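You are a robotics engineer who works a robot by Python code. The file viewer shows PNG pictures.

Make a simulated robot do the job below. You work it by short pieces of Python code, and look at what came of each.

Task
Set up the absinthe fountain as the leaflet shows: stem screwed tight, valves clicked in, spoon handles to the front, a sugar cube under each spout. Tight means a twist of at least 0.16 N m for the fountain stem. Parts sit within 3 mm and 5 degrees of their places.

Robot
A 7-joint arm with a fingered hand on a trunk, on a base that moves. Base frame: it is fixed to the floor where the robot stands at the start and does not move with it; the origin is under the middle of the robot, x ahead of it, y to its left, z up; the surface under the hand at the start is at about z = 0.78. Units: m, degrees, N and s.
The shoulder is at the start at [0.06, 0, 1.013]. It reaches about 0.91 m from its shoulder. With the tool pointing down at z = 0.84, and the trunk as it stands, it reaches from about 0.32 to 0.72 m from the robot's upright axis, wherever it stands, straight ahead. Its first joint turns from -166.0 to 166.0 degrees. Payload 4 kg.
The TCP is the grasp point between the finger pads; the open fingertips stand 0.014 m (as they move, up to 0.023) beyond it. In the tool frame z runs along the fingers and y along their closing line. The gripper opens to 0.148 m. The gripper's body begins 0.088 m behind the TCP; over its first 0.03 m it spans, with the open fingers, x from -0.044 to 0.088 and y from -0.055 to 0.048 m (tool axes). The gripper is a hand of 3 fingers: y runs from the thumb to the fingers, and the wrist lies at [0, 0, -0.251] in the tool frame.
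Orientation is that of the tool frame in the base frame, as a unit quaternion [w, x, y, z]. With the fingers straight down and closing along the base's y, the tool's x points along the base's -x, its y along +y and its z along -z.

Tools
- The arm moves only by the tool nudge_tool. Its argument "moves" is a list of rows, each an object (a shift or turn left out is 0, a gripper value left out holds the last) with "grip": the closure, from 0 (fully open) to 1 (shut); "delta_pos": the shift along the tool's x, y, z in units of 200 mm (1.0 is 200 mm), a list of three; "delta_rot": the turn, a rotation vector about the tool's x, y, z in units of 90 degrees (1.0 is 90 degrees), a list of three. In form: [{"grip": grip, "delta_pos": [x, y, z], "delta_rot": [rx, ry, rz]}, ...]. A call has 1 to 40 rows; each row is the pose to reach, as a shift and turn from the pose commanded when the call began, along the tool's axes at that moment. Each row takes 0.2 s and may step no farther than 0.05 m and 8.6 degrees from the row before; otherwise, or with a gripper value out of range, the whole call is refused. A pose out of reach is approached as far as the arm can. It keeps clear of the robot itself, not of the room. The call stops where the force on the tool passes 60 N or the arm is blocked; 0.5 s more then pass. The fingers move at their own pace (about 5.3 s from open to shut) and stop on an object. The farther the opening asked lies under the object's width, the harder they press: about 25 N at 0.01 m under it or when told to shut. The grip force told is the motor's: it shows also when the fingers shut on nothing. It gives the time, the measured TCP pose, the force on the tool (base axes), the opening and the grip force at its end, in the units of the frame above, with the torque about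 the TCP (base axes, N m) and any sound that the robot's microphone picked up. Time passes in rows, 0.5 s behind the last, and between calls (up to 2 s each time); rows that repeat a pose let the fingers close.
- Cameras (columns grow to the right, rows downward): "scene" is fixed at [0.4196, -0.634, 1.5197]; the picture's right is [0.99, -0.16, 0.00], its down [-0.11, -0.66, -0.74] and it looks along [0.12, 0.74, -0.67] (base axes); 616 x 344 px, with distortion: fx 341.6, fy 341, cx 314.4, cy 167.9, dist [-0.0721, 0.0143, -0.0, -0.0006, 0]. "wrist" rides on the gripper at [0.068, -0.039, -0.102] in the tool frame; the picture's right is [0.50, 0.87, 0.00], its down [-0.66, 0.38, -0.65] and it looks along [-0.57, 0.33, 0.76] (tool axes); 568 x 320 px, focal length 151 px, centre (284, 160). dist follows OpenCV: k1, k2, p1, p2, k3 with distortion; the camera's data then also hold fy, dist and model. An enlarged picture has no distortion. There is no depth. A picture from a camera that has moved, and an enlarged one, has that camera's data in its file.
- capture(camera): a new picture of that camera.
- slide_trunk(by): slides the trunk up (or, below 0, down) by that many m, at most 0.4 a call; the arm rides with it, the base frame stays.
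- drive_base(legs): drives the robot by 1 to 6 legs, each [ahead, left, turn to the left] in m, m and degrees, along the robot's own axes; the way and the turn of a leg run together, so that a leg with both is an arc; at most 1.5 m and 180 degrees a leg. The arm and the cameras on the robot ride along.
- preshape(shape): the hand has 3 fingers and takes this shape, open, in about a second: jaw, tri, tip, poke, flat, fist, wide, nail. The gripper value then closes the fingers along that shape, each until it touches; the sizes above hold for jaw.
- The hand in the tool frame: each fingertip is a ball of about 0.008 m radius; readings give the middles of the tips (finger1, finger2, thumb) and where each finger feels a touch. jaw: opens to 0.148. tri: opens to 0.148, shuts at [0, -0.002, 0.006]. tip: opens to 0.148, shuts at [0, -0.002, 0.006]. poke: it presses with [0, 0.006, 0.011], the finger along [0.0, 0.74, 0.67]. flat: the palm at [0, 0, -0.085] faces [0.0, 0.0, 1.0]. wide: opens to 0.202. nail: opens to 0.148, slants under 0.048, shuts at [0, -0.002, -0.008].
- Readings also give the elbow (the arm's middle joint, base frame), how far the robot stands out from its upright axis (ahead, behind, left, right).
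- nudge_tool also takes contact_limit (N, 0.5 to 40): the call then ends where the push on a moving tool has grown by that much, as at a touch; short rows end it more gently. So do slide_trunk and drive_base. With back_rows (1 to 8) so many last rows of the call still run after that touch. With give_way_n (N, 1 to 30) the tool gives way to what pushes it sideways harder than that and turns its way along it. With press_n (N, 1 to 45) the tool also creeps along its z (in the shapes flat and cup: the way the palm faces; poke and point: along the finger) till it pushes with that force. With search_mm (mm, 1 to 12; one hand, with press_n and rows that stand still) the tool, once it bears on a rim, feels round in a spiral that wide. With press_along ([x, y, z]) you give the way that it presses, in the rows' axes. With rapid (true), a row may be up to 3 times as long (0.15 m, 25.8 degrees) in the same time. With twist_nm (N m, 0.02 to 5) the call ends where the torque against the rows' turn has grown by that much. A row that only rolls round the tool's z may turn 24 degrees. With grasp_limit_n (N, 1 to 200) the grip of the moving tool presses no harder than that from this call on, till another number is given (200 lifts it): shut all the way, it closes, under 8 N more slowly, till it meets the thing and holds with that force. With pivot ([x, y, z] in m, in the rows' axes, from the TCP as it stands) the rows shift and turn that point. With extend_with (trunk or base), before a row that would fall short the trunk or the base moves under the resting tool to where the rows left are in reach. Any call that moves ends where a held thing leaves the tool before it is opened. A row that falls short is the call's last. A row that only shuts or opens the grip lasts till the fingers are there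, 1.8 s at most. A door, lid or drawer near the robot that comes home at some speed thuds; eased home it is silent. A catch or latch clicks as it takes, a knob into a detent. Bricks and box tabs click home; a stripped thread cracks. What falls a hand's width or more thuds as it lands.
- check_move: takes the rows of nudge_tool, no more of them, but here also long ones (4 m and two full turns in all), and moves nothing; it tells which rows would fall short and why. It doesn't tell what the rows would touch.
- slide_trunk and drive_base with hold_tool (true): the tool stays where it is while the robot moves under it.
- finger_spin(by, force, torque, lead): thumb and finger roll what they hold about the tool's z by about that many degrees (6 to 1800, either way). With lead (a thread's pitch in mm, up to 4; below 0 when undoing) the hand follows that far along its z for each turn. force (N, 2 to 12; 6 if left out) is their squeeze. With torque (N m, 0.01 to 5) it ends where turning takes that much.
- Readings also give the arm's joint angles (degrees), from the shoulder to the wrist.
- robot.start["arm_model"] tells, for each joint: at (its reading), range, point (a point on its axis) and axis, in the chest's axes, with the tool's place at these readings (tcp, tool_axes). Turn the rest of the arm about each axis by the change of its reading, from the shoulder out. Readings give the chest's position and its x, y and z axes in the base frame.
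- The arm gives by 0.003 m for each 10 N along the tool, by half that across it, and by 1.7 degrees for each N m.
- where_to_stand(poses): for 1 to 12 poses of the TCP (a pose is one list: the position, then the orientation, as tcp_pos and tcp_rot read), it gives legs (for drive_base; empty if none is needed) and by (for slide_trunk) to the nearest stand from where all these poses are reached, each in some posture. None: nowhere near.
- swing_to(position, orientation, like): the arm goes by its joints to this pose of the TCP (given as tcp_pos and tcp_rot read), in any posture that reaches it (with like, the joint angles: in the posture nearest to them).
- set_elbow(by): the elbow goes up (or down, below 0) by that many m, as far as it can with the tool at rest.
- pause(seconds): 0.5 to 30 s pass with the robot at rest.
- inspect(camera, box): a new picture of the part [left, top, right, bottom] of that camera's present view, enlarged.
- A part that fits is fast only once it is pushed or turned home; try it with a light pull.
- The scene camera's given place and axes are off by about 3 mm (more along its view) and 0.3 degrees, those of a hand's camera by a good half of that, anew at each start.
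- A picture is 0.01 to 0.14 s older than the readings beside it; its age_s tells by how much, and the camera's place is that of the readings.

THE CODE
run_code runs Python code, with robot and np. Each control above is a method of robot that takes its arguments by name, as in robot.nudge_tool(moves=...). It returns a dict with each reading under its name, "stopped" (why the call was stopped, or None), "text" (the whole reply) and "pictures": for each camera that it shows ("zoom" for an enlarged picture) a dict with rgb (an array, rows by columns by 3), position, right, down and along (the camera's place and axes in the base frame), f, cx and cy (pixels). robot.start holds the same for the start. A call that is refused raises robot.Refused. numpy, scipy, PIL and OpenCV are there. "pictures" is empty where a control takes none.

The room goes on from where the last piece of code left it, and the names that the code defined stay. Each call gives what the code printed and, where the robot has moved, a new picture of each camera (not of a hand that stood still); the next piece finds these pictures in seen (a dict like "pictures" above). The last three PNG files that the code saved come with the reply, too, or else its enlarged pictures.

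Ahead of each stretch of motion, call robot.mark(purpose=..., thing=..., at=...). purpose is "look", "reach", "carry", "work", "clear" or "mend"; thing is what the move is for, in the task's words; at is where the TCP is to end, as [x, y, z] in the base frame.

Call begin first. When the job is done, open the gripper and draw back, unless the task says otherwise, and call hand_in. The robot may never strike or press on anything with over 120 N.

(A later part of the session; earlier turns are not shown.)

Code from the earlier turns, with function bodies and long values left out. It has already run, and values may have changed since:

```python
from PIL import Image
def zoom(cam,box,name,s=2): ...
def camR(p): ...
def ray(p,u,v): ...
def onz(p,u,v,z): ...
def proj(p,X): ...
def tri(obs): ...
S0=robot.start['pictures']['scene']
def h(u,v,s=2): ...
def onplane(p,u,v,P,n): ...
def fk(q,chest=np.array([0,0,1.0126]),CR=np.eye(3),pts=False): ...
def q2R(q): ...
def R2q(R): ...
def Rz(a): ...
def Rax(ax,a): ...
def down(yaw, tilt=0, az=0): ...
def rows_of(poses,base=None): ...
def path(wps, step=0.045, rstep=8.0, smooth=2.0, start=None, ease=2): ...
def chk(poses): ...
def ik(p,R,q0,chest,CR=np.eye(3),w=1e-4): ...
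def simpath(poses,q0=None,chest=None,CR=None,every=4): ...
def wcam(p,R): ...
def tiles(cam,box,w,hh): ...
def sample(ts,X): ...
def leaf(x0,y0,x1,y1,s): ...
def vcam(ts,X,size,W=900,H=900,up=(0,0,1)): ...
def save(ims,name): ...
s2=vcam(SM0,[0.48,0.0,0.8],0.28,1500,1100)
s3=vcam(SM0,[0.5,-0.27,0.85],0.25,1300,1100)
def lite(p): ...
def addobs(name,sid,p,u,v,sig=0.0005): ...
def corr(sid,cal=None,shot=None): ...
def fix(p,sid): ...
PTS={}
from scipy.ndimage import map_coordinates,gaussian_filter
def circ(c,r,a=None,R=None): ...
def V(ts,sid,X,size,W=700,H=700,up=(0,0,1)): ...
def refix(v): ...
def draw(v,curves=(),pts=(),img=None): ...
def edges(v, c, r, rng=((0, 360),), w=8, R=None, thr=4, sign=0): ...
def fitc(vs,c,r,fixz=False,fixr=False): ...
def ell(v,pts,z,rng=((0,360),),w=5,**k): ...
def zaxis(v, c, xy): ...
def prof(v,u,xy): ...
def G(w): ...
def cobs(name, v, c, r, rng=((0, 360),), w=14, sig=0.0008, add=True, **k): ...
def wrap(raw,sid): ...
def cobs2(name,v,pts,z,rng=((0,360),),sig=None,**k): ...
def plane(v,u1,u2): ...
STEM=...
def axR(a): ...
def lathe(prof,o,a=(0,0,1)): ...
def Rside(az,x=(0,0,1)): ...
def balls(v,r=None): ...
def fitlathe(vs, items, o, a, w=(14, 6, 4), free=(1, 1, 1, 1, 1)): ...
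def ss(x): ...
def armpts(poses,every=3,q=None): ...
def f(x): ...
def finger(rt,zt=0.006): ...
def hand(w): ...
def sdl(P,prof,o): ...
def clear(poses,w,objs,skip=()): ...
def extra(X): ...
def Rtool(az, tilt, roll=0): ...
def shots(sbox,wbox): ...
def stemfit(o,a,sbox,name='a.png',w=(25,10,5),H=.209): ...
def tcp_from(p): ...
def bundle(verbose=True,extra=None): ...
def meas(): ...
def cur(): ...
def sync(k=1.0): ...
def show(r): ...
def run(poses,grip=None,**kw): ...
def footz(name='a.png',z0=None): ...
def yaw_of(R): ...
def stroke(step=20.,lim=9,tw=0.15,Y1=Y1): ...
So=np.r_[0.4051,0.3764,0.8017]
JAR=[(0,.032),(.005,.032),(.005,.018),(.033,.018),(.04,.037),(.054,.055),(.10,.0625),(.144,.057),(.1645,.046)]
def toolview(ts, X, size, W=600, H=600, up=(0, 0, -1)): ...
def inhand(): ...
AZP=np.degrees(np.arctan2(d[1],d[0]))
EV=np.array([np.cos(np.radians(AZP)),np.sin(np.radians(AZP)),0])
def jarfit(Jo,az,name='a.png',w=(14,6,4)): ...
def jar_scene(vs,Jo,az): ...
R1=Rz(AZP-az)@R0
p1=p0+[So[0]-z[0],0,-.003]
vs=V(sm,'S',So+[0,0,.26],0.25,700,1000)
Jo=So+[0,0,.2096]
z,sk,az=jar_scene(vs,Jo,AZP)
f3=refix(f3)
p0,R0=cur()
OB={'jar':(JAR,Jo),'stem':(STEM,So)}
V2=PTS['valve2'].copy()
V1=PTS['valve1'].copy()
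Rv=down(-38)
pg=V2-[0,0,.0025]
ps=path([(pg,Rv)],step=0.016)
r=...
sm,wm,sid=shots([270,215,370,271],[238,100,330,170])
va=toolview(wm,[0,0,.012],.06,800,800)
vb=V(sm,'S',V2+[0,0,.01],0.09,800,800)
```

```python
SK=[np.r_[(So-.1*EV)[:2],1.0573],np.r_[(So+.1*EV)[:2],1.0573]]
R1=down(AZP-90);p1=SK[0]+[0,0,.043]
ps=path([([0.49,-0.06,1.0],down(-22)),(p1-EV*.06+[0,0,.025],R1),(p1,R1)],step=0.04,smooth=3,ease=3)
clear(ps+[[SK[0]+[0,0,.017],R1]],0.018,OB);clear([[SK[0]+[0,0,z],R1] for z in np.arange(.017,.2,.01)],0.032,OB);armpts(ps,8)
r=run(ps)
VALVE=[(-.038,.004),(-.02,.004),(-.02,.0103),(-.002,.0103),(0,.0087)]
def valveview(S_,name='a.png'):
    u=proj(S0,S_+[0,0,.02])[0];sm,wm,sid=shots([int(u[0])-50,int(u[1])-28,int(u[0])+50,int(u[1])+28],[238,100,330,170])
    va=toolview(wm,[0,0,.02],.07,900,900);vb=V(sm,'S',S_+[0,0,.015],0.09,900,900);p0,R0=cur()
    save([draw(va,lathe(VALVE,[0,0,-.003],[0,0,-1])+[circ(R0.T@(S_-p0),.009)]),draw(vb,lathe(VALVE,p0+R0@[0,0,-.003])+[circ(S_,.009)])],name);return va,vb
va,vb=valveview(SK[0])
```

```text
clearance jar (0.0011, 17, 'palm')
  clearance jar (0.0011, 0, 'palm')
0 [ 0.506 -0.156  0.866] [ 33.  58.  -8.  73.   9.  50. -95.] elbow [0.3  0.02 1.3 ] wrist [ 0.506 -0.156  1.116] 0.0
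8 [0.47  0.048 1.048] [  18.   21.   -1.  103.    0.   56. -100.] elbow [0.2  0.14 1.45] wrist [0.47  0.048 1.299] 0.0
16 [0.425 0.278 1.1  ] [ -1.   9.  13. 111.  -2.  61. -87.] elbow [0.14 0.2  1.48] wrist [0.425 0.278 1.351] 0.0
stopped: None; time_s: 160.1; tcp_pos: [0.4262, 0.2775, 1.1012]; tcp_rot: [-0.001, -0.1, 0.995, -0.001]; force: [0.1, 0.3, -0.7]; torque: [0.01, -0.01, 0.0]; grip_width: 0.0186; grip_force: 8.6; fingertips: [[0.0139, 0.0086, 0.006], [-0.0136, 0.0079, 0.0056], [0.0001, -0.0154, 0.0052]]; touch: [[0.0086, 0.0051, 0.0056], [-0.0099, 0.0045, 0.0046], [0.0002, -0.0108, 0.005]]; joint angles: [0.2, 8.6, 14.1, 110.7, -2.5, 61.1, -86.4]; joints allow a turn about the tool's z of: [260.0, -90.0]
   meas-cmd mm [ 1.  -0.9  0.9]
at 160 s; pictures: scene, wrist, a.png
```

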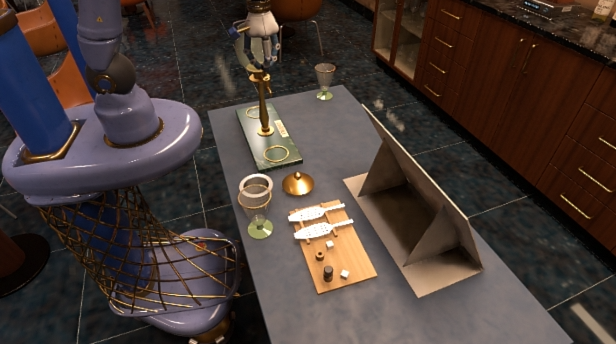

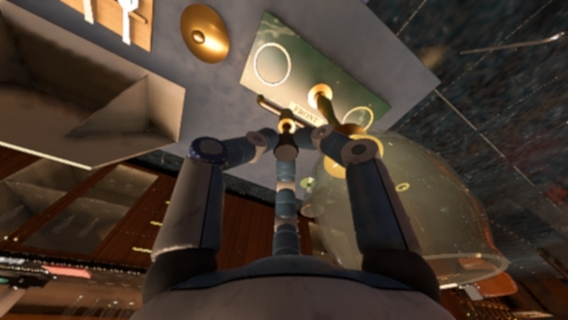

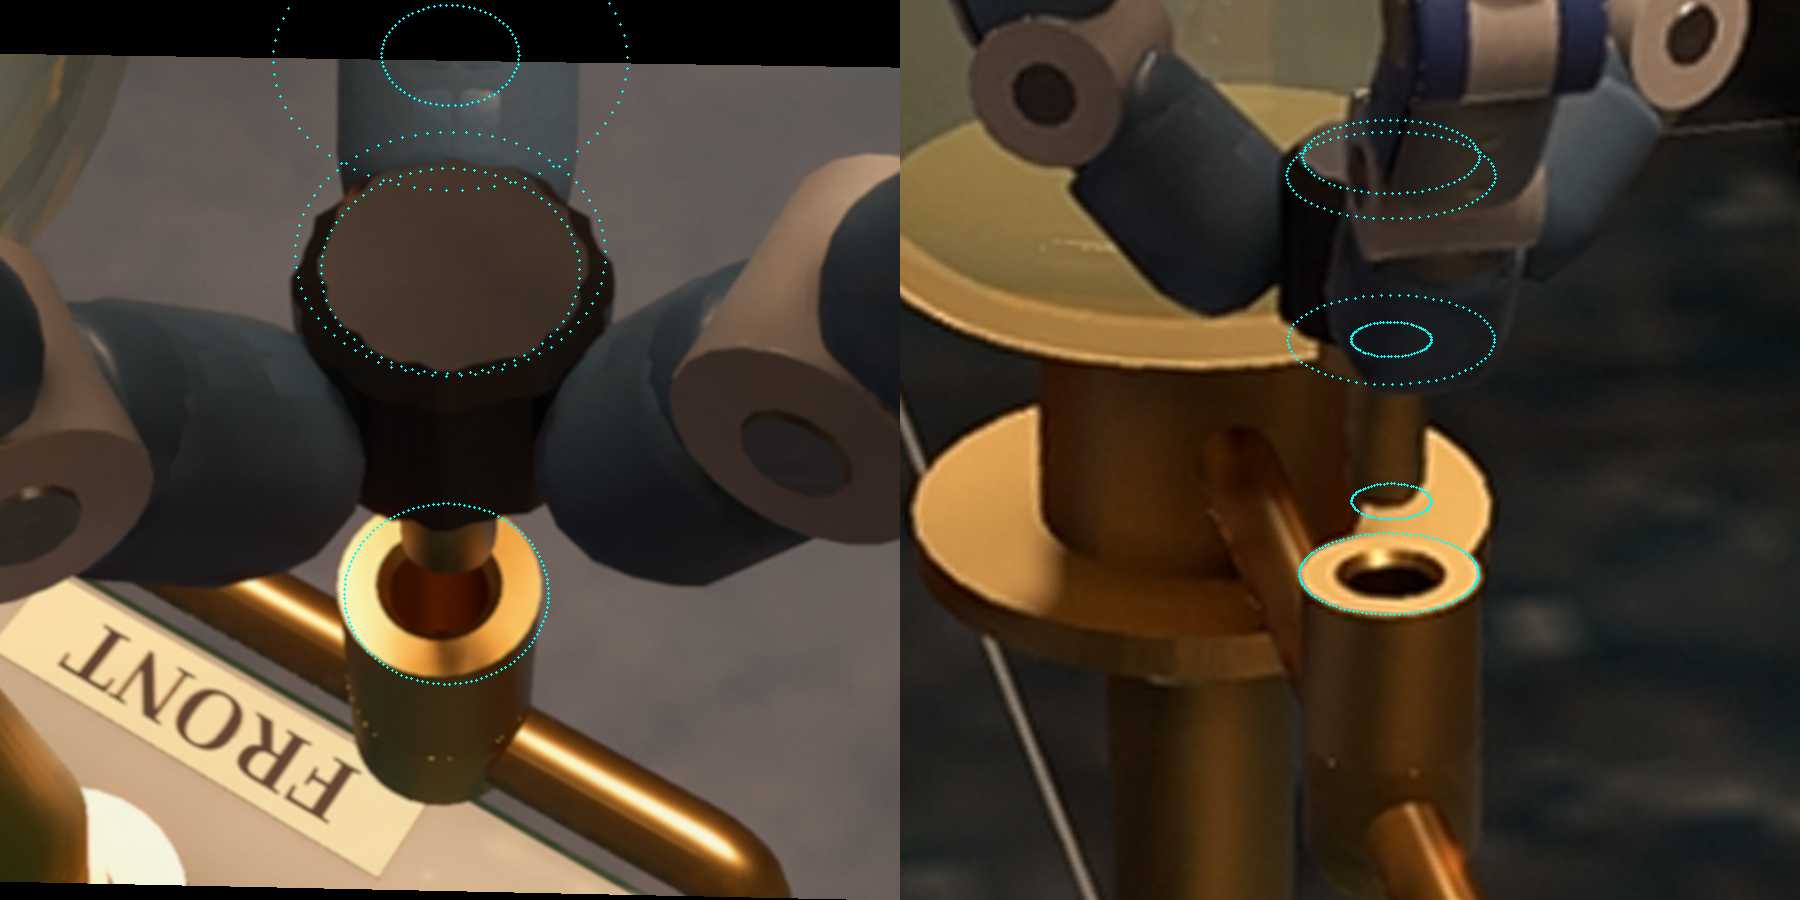

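```python
p0,R0=cur();p1=p0+[0.0003,0.0012,-.004]
robot.mark(purpose='work',thing='valve',at=[p1[0],p1[1],1.074])
ps=[[p1,R0,None]]+path([(np.r_[p1[:2],1.069],R0)],step=0.002,start=(p1,R0),ease=0)
r=run(ps,contact_limit=14)
def valveview(S_,name='a.png'):
    u=proj(S0,S_+[0,0,.02])[0];sm,wm,sid=shots([int(u[0])-50,int(u[1])-28,int(u[0])+50,int(u[1])+28],[238,100,330,170])
    va=toolview(wm,[0,0,.02],.07,900,900);vb=V(sm,'S',S_+[0,0,.015],0.09,900,900);p0,R0=cur()
    save([draw(va,[circ([0,0,-.003],.009),circ(R0.T@(S_-p0),.009)]),draw(vb,lathe(VALVE[2:],S_+[0,0,.02])+[circ(S_,.009)])],name);return va,vb
va,vb=valveview(SK[0])
```

```text
stopped: None; time_s: 163.4; tcp_pos: [0.4266, 0.2779, 1.073]; tcp_rot: [0.0, -0.101, 0.995, -0.001]; force: [-0.3, -1.7, 7.9]; torque: [-0.01, 0.03, -0.02]; grip_width: 0.0193; grip_force: 12.0; fingertips: [[0.0136, 0.0073, 0.0061], [-0.0136, 0.0079, 0.0056], [0.0001, -0.0154, 0.0052]]; touch: [[0.0085, 0.0052, 0.0053], [-0.0105, 0.0053, 0.0044], [0.0001, -0.0116, 0.005]]; joint angles: [-0.1, 10.9, 14.1, 113.3, -3.3, 56.3, -85.6]; joints allow a turn about the tool's z of: [270.0, -90.0]
   meas-cmd mm [ 0.8 -1.5  4. ]
at 163 s; pictures: scene, wrist, a.png
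```

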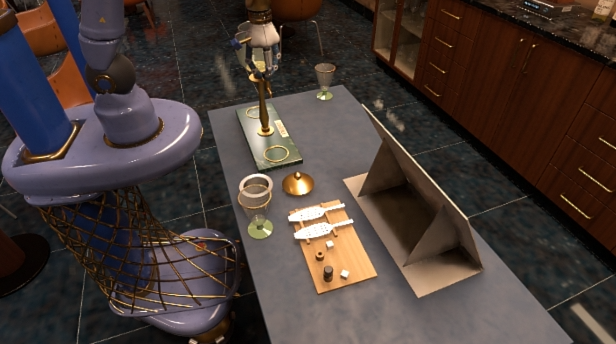

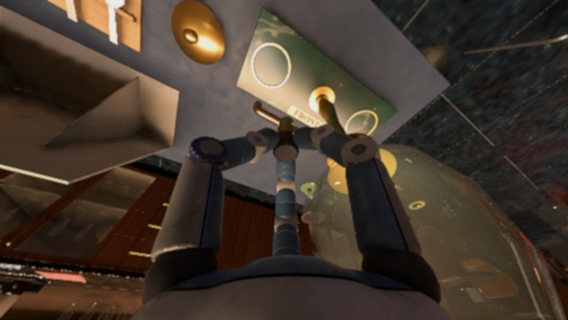

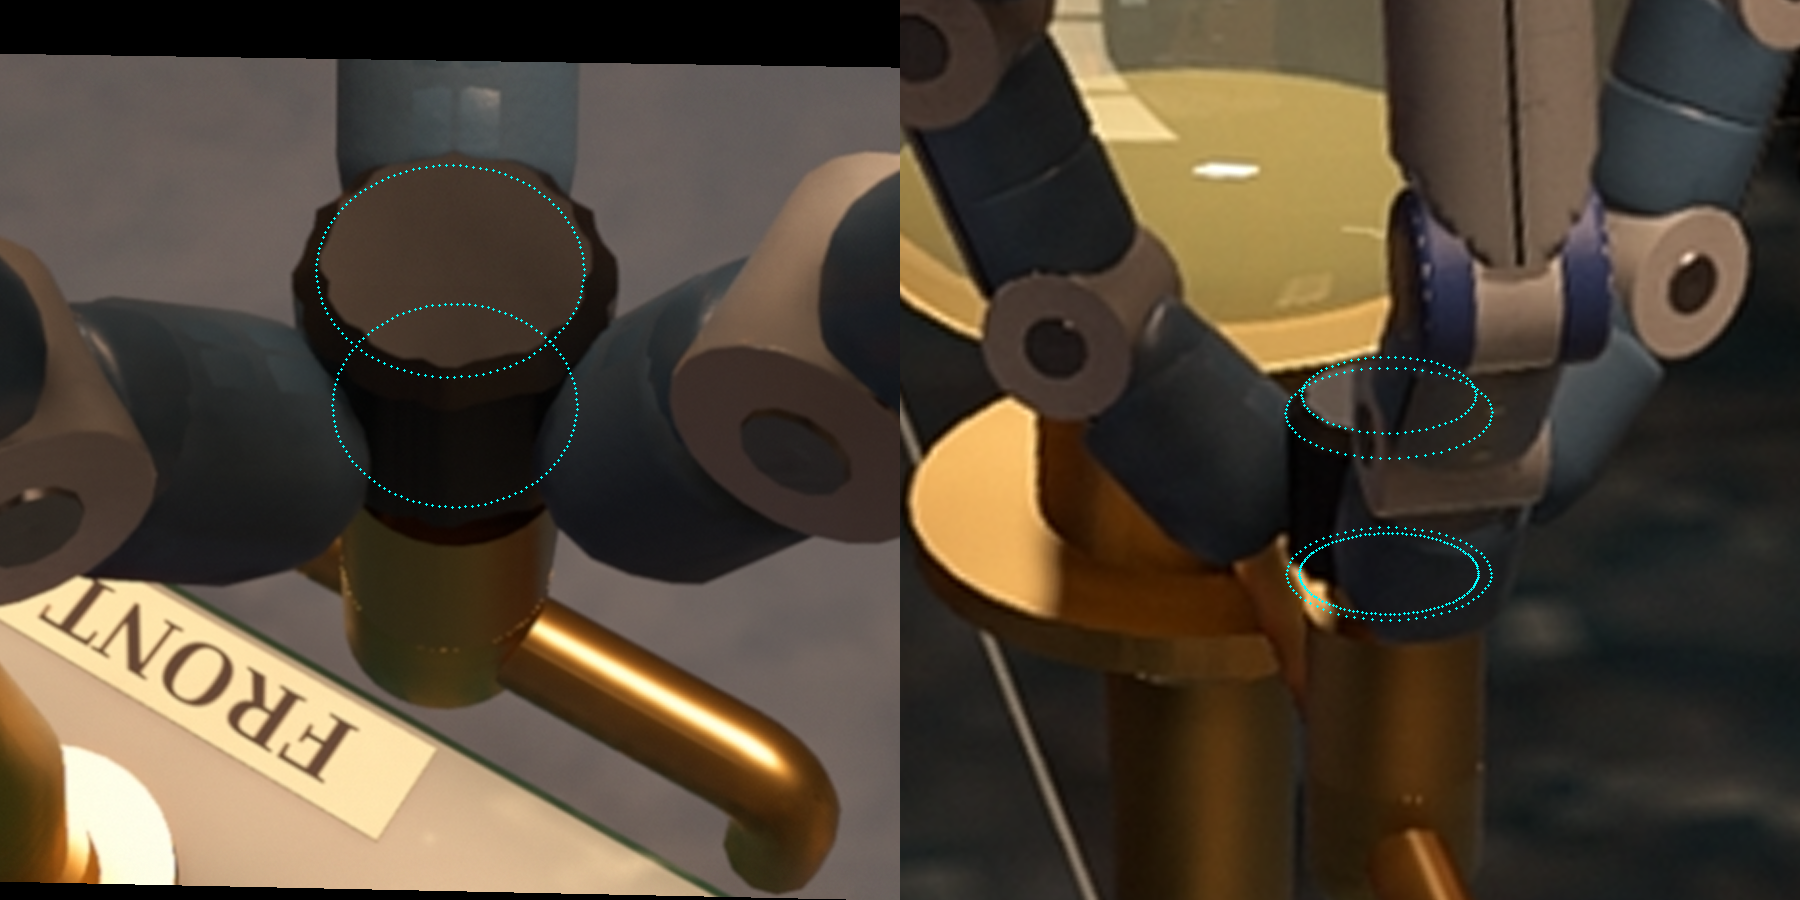

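```python
p0,R0=cur()
ps=[[p0-[0,0,z],R0,1.0] for z in (0.0003,.001,.002,.003,.004,.005)]
r=run(ps,contact_limit=12,grasp_limit_n=25)
va,vb=valveview(SK[0])
```

```text
stopped: None; time_s: 164.9; tcp_pos: [0.4263, 0.2771, 1.0697]; tcp_rot: [0.001, -0.1, 0.995, -0.001]; force: [0.5, -2.9, 13.5]; torque: [0.0, 0.0, 0.0]; grip_width: 0.0202; grip_force: 25.0; fingertips: [[0.013, 0.0064, 0.0048], [-0.0135, 0.0078, 0.0038], [-0.0002, -0.0146, 0.004]]; touch: [[0.0089, 0.0044, 0.0048], [-0.01, 0.0057, 0.0045], [0.0, -0.0114, 0.0039]]; joint angles: [-0.1, 11.1, 14.1, 113.6, -3.3, 55.6, -85.7]; joints allow a turn about the tool's z of: [270.0, -90.0]; heard: snap
   meas-cmd mm [ 0.5 -2.3  5.7]
at 165 s; pictures: scene, wrist, a.png
```

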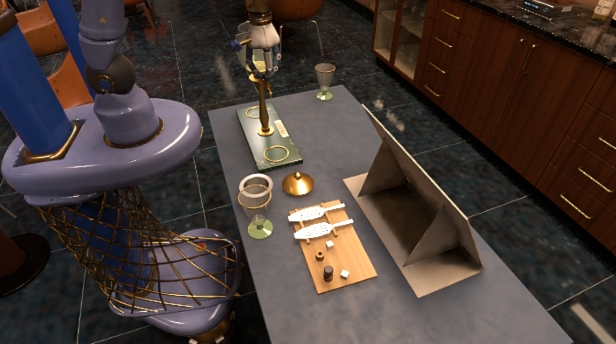

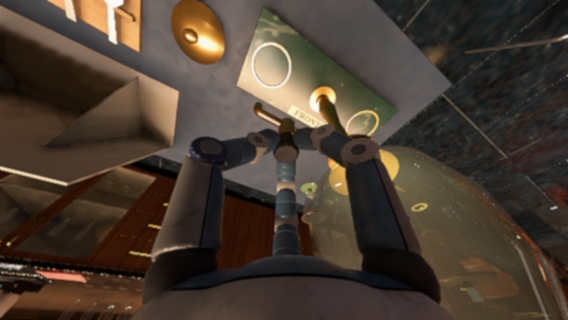

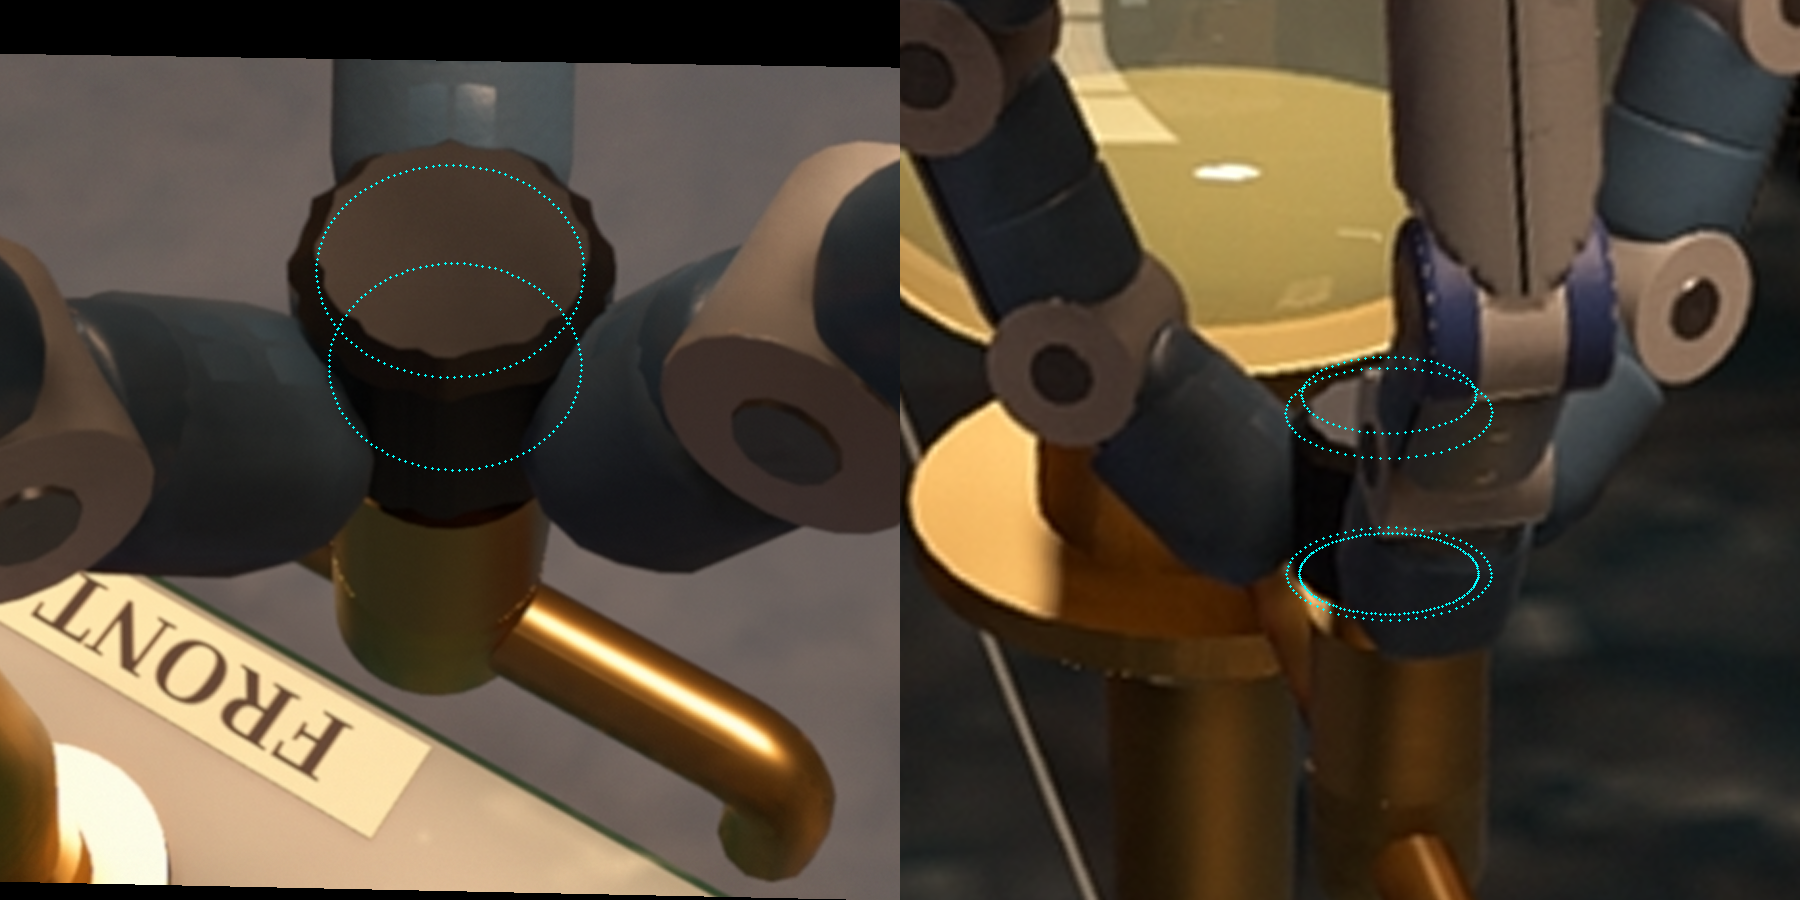

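```python
p0,R0=cur();print(p0)
p1=np.array([p0[0]-.0002,p0[1]-.0008,1.0737])
ps=path([(p1,R0)],step=0.003,ease=1)
r=run(ps+[ps[-1]]*2)
va,vb=valveview(SK[0])
```

```text
[0.4258 0.2794 1.064 ]
stopped: None; time_s: 166.3; tcp_pos: [0.4254, 0.279, 1.074]; tcp_rot: [-0.001, -0.101, 0.995, 0.0]; force: [-0.7, 1.2, 1.3]; mean force: [-0.46, 1.47, 0.25]; torque: [-0.01, 0.02, 0.04]; grip_width: 0.0191; grip_force: 17.0; fingertips: [[0.0126, 0.008, 0.0062], [-0.0136, 0.008, 0.0056], [0.0005, -0.0149, 0.005]]; touch: [[0.0093, 0.0045, 0.0061], [-0.0095, 0.0052, 0.0052], [-0.0006, -0.0101, 0.0056]]; joint angles: [0.0, 10.6, 14.1, 113.2, -3.1, 56.6, -85.8]; joints allow a turn about the tool's z of: [260.0, -90.0]
   meas-cmd mm [-0.2  0.4  0.3]
at 166 s; pictures: scene, wrist, a.png
```

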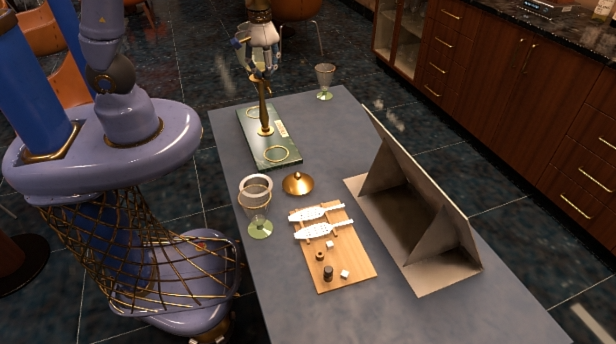

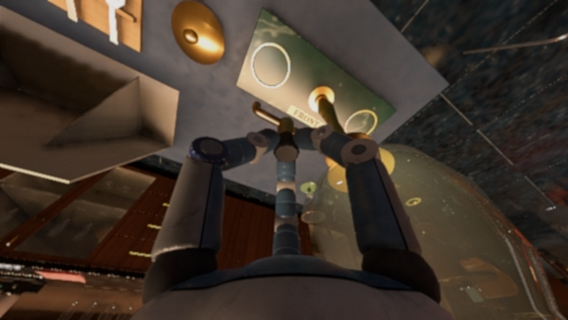

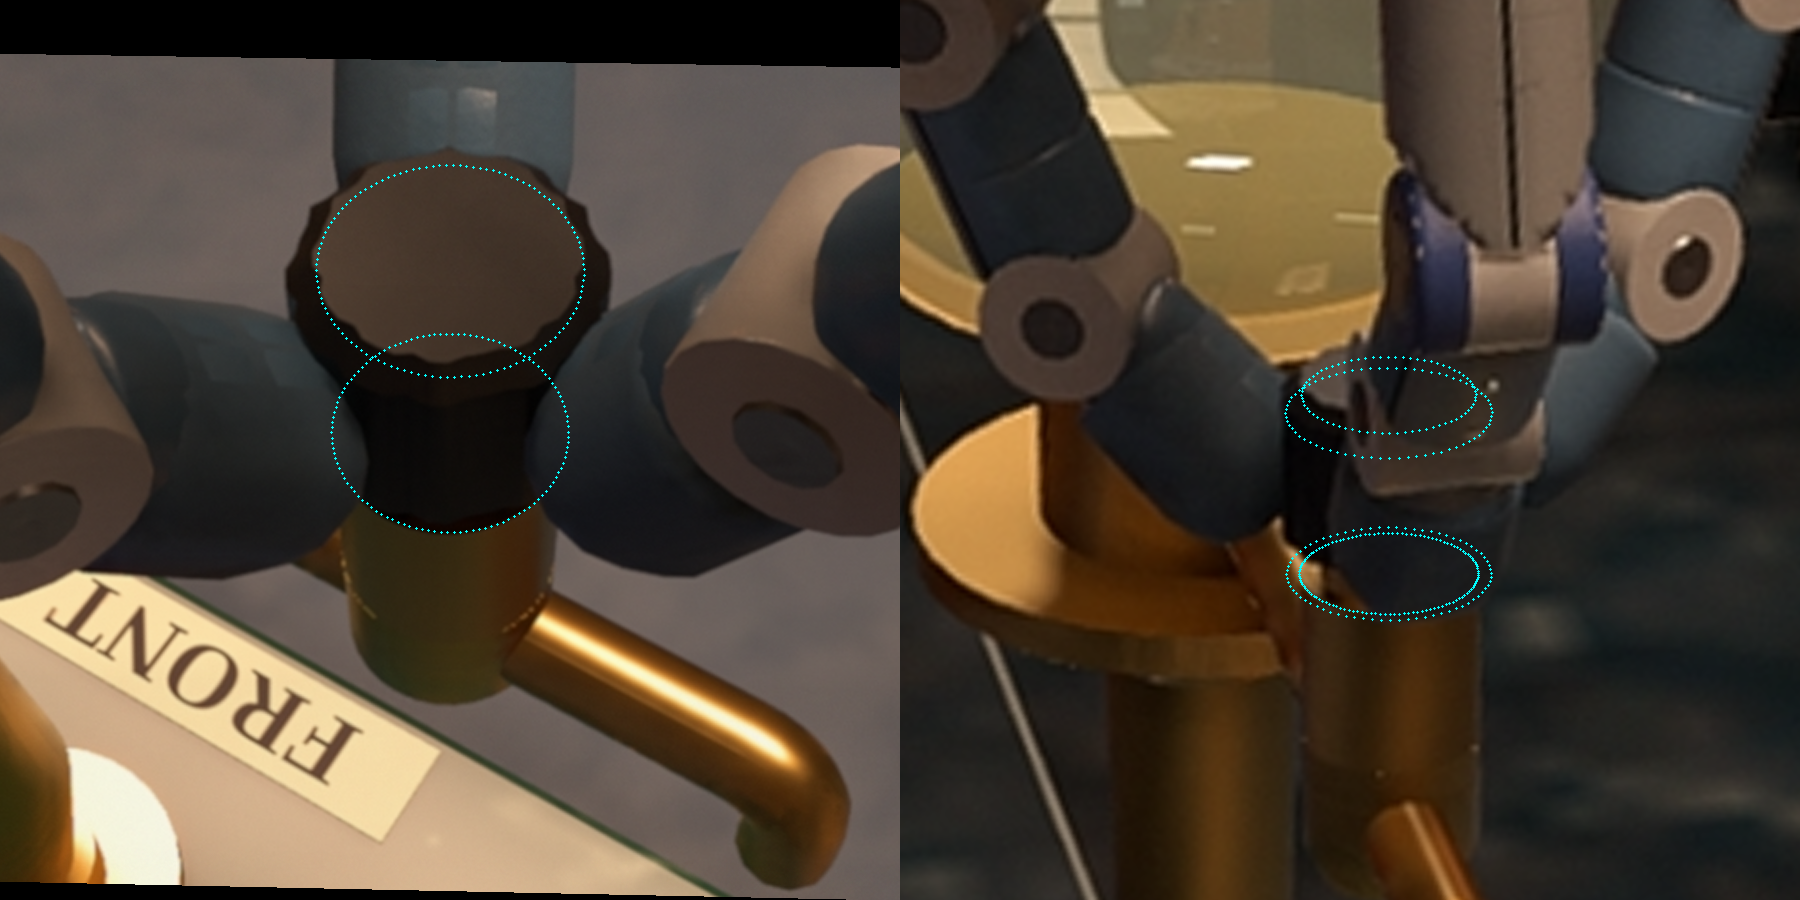

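```python
p0,R0=cur();p1=p0+[0,0.0008,.0016]
r=run([[p1,R0]]*4)
va,vb=valveview(SK[0])
```

```text
stopped: None; time_s: 167.4; tcp_pos: [0.4249, 0.2793, 1.0753]; tcp_rot: [-0.001, -0.101, 0.995, -0.001]; force: [0.3, 0.7, -0.8]; mean force: [-0.56, 0.7, -1.84]; torque: [0.01, 0.04, -0.02]; grip_width: 0.0187; grip_force: 25.0; fingertips: [[0.0136, 0.0086, 0.0053], [-0.0136, 0.008, 0.0056], [0.0006, -0.0157, 0.0042]]; touch: [[0.0092, 0.0056, 0.0039], [-0.0094, 0.0058, 0.0046], [-0.0008, -0.0104, 0.0049]]; joint angles: [-0.1, 10.5, 14.2, 113.1, -3.1, 56.8, -85.7]; joints allow a turn about the tool's z of: [260.0, -90.0]
   meas-cmd mm [-0.6 -0.2 -0.1]
at 167 s; pictures: scene, wrist, a.png
```

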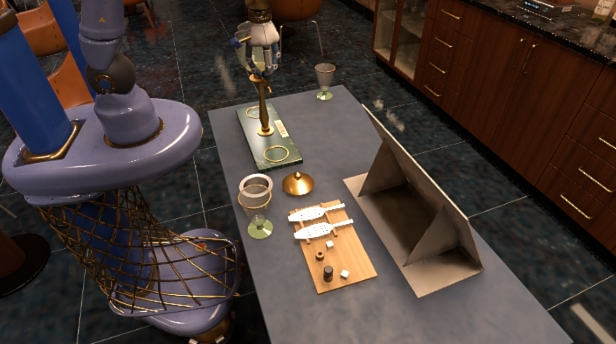

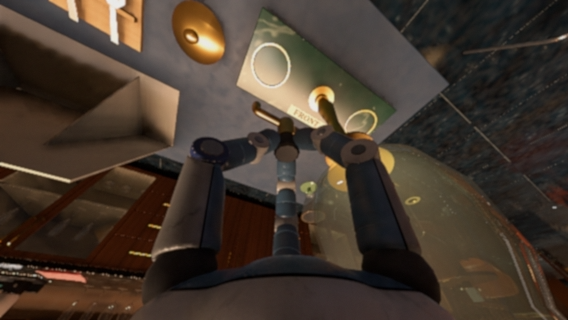

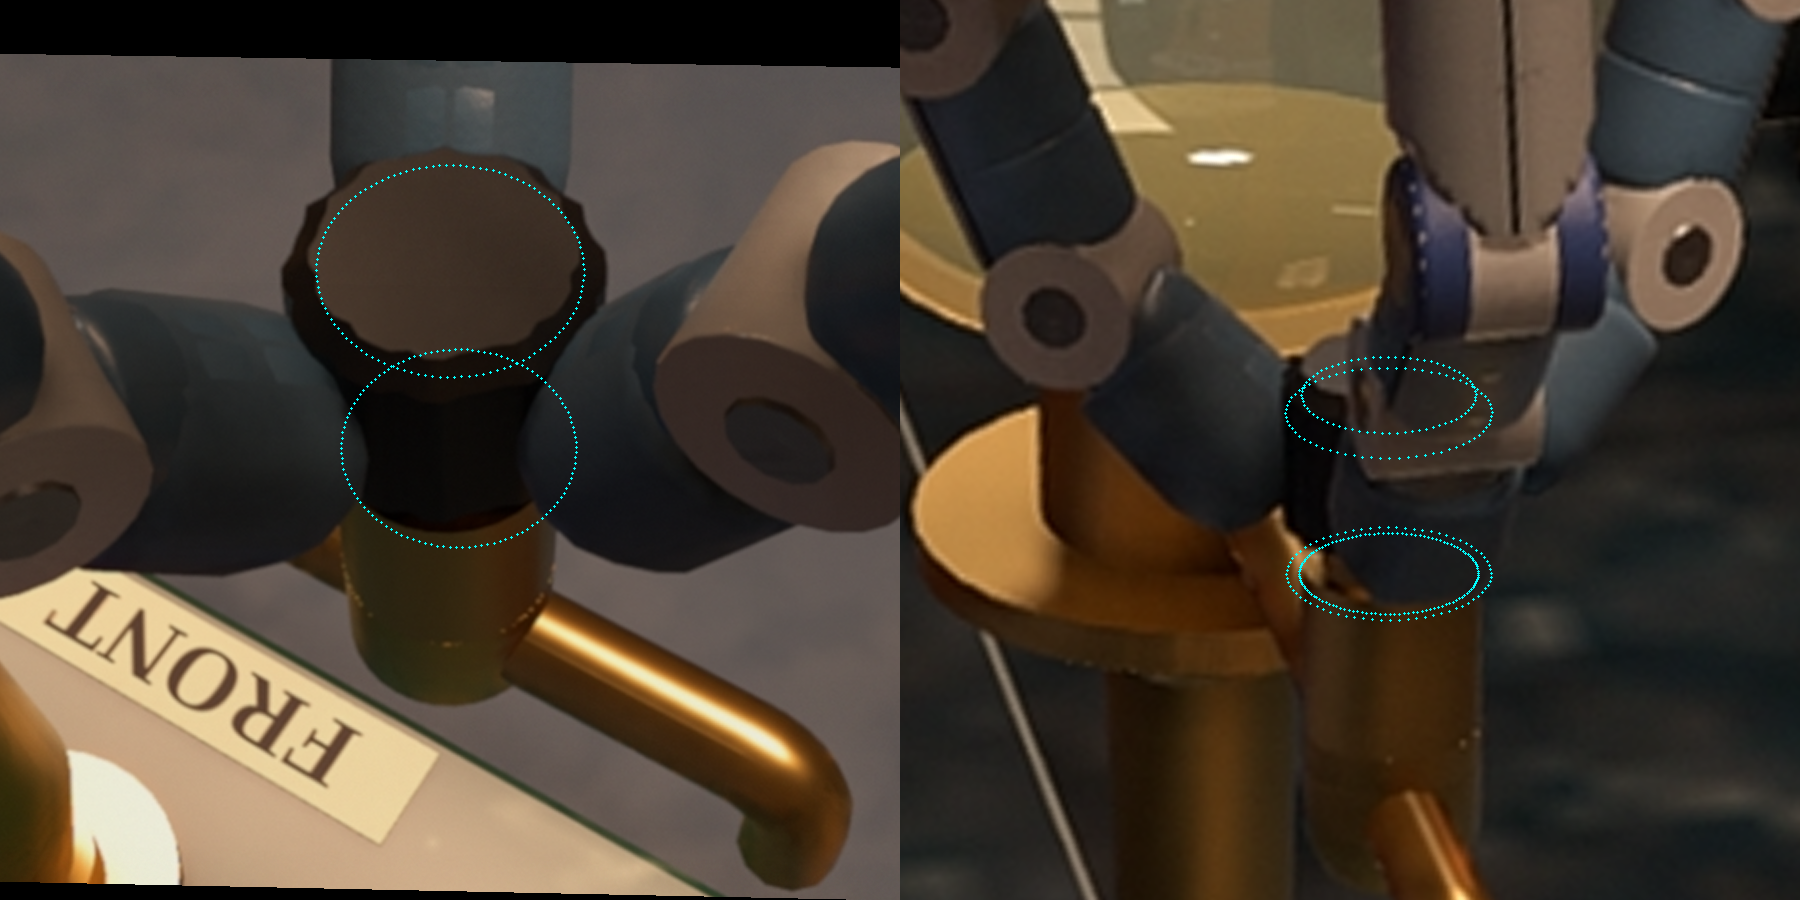

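```python
p0,R0=cur();p1=p0-[0,0,.0013];Rv=down(AZP-150)
robot.mark(purpose='clear',thing='valve',at=(p1+[0,0,.035]-EV*.02).tolist())
ps=path([(p1+[0,0,.035],R0),(p1-EV*.09+[0,0,.035],down(5)),([V1[0],V1[1]+.04,0.95],Rv),(V1+[0,0,.04],Rv)],start=(p1,R0),step=0.036,smooth=1.6,ease=3)
OB['valveN']=(VALVE[2:],SK[0]+[0,0,.0215]);clear(ps,0.032,OB)
r=run([[p1,R0,None],[p1,R0,G(0.032)]]+ps[:4])
robot.mark(purpose='reach',thing='valve',at=(V1-[0,0,.0025]).tolist())
r=run(ps[4:])
sm,wm,sid=shots(None,[215,60,400,170])
va=V(wm,sid,V1+[0.01,0.02,-.01],0.16,1500,900,up=(1,0,0));VT2=va
print(cobs('valve1',va,V1,.009,w=12,add=False)[0]-V1)
save([draw(va,[circ(V1,.009),np.array(list(PTS.values()))])],'a.png')
```

```text
clearance jar (0.0042, 0, 'palm')
  clearance valveN (0.0047, 0, 'tip2')
stopped: None; time_s: 169.9; tcp_pos: [0.4365, 0.2269, 1.1096]; tcp_rot: [0.001, -0.067, 0.998, 0.001]; force: [-0.4, 0.2, -0.3]; torque: [0.02, 0.0, 0.01]; grip_width: 0.0306; grip_force: 0.0; fingertips: [[0.0203, 0.0121, 0.0061], [-0.0208, 0.012, 0.0059], [0.0003, -0.0236, 0.006]]; joint angles: [5.0, 8.1, 10.8, 109.4, -1.5, 62.5, -91.2]; joints allow a turn about the tool's z of: [270.0, -80.0]
   meas-cmd mm [ 0.6 -1.4  0.5]
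stopped: None; time_s: 173.7; tcp_pos: [0.5162, -0.2211, 0.8681]; tcp_rot: [-0.001, 0.41, 0.912, 0.0]; force: [-0.2, 0.0, 0.0]; torque: [-0.01, 0.01, 0.04]; grip_width: 0.0306; grip_force: 0.1; fingertips: [[0.0203, 0.0121, 0.0061], [-0.0203, 0.0129, 0.0061], [0.0003, -0.0236, 0.006]]; joint angles: [37.9, 67.6, -8.5, 51.9, 8.9, 61.3, -87.1]; joints allow a turn about the tool's z of: [280.0, -100.0]
   meas-cmd mm [ 0.9  0.7 -0.3]
valve1 W25 [ 0.515  -0.2213  0.8284] 0.00937 0.175 82
[-0.0002  0.0004  0.    ]
at 174 s; pictures: scene, wrist, a.png
```

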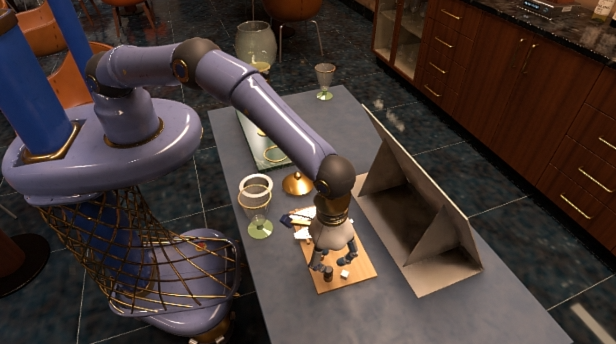

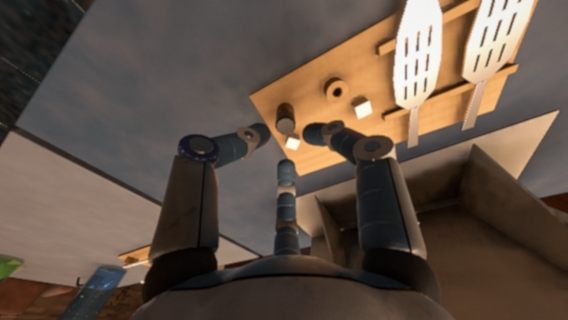

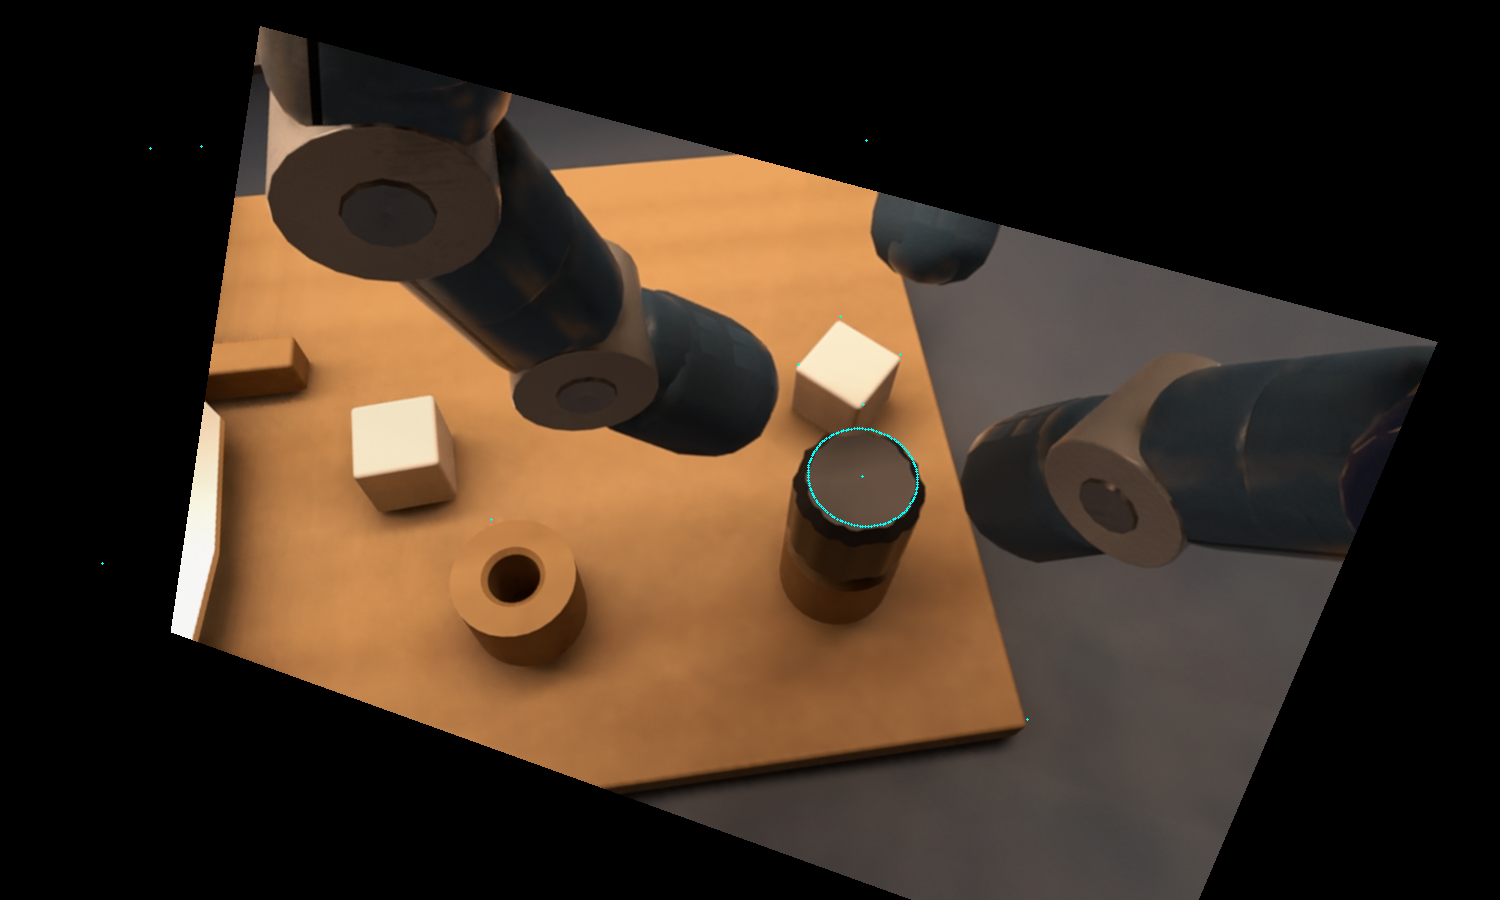

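```python
for n,u,us in(('c2a',(351.5,408),(652,149)),('c2b',(433,395.5),(707,129)),('c2c',(441,463),(732,175)),('c2d',(353.5,478),(677,195))):
    addobs(n,sid,va['raw'],*u,.0012)
# scene corners in the same order round the top face
for n,us in(('c2a',(707,129)),('c2b',(732,175)),('c2c',(677,195)),('c2d',(652,149))): addobs(n,'S',s3,*us)
for n,u in dict(c1a=(796,369),c1b=(839,320),c1c=(899,358),c1d=(860,408),bd1=(1025,724),valve1=(860,480)).items(): addobs(n,sid,va['raw'],*u,.0012)
pg=V1-[0,0,.0025]
r=run(path([(pg,Rv)],step=0.016)+[[pg,Rv,None],[pg,Rv,1.0],[pg,Rv,1.0]],grasp_limit_n=12)
assert r.get('touch') and all(t is not None for t in r['touch'])
p1=SK[1]+[0,0,.043]
robot.mark(purpose='carry',thing='valve',at=(SK[1]+[0,0,.017]).tolist())
ps=path([(pg+[0,0,.028],Rv)],step=0.012,ease=0)
ps+=path([(pg+[0,0,.06],Rv),([0.47,0.05,1.13],Rv),([0.42,0.28,1.255],Rv),(np.r_[(SK[1]+EV*.03)[:2],1.25],Rv),(p1+EV*.015+[0,0,.03],Rv),(p1,Rv)],start=ps[-1][:2],step=0.042,smooth=2,ease=2)
clear(ps,0.018,OB);print(min(sdl(np.array([P[0]-[0,0,.035]]),JAR,Jo)[0] for P in ps));armpts(ps,8)
r=run(ps)
va,vb=valveview(SK[1])
```

```text
stopped: None; time_s: 176.5; tcp_pos: [0.516, -0.2214, 0.8259]; tcp_rot: [0.0, 0.41, 0.912, -0.001]; force: [0.0, -0.3, 0.2]; mean force: [-0.01, -0.2, 0.16]; torque: [-0.05, -0.02, 0.01]; grip_width: 0.0181; grip_force: 9.2; fingertips: [[0.0149, 0.0085, 0.0054], [-0.0147, 0.0082, 0.0054], [-0.0002, -0.0155, 0.006]]; touch: [[0.0103, 0.0079, 0.0053], [-0.0088, 0.0052, 0.0059], [0.0015, -0.0098, 0.0061]]; joint angles: [38.3, 72.2, -8.0, 50.2, 8.9, 58.2, -87.0]; joints allow a turn about the tool's z of: [280.0, -100.0]
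   meas-cmd mm [0.7 0.4 0. ]
  clearance jar (0.015, 29, 'dist2')
0.04134084967683091
0 [ 0.515 -0.222  0.835] [ 38.  71.  -8.  51.   9.  58. -87.] elbow [ 0.31 -0.02  1.22] wrist [ 0.515 -0.222  1.086] 0.0
8 [ 0.493 -0.091  1.004] [ 26.  37.  -9.  85.   7.  58. -79.] elbow [0.26 0.08 1.39] wrist [ 0.493 -0.091  1.254] 0.0
16 [0.443 0.175 1.198] [  2.   6.  -1.  96.   0.  78. -44.] elbow [0.12 0.19 1.48] wrist [0.443 0.175 1.449] 0.0
24 [0.382 0.489 1.249] [-28.  15.  18.  75.  -5.  90.   4.] elbow [0.15 0.26 1.46] wrist [0.382 0.489 1.499] 0.0
29 [0.385 0.474 1.1  ] [-26.  17.  17.  99.  -6.  64.   3.] elbow [0.16 0.26 1.46] wrist [0.385 0.474 1.351] 0.0
stopped: None; time_s: 183.0; tcp_pos: [0.3832, 0.4737, 1.1017]; tcp_rot: [-0.001, 0.41, 0.912, 0.0]; force: [0.2, 0.5, -0.1]; torque: [0.02, -0.03, -0.01]; grip_width: 0.0169; grip_force: 8.3; fingertips: [[0.0155, 0.0076, 0.0057], [-0.0147, 0.0082, 0.0054], [-0.0002, -0.0155, 0.006]]; touch: [[0.0094, 0.0054, 0.0057], [-0.0089, 0.0041, 0.0065], [0.0007, -0.0089, 0.0061]]; joint angles: [-26.8, 16.8, 15.9, 99.8, -4.9, 64.2, 2.7]; joints allow a turn about the tool's z of: [180.0, -220.0]
   meas-cmd mm [-1.8 -0.7  1.4]
at 183 s; pictures: scene, wrist, a.png
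```

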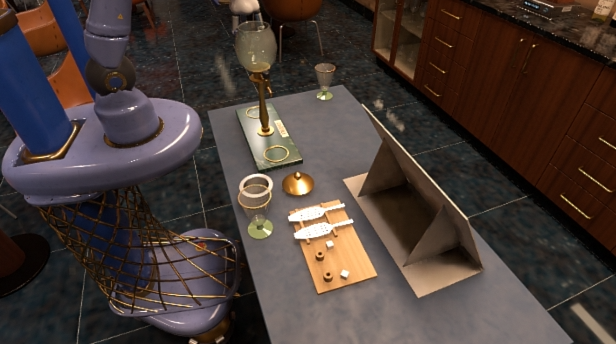

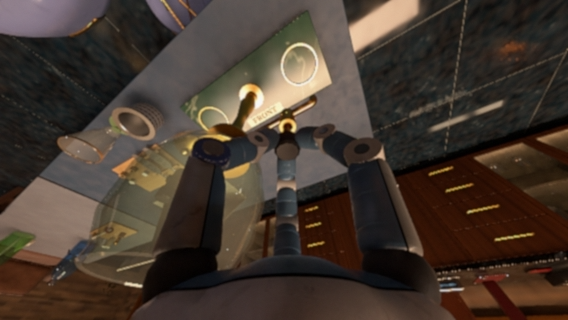

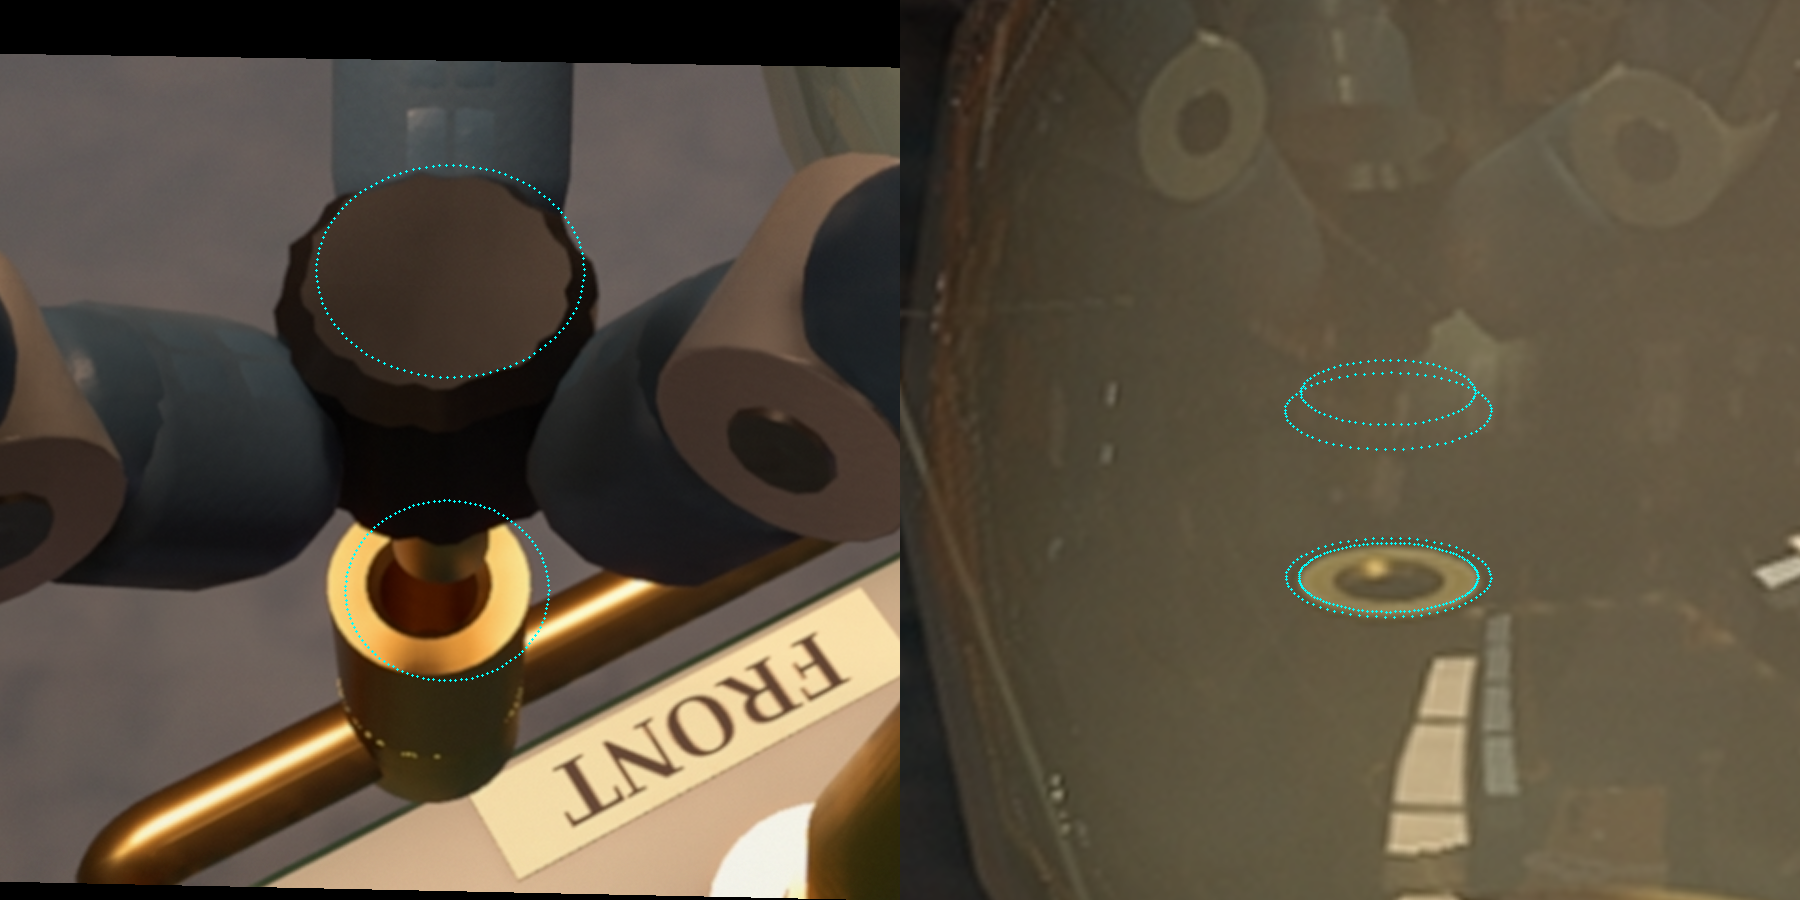

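```python
im=gaussian_filter(vb['rgb'].astype(float),(3,3,0))[60:700,280:700];lo,hi=np.percentile(im,2,axis=(0,1)),np.percentile(im,90,axis=(0,1))
Image.fromarray(((im-lo)/(hi-lo)*255).clip(0,255).astype(np.uint8)).resize((840,1280)).save('a.png')
```

```text
at 183 s; pictures: a.png
```

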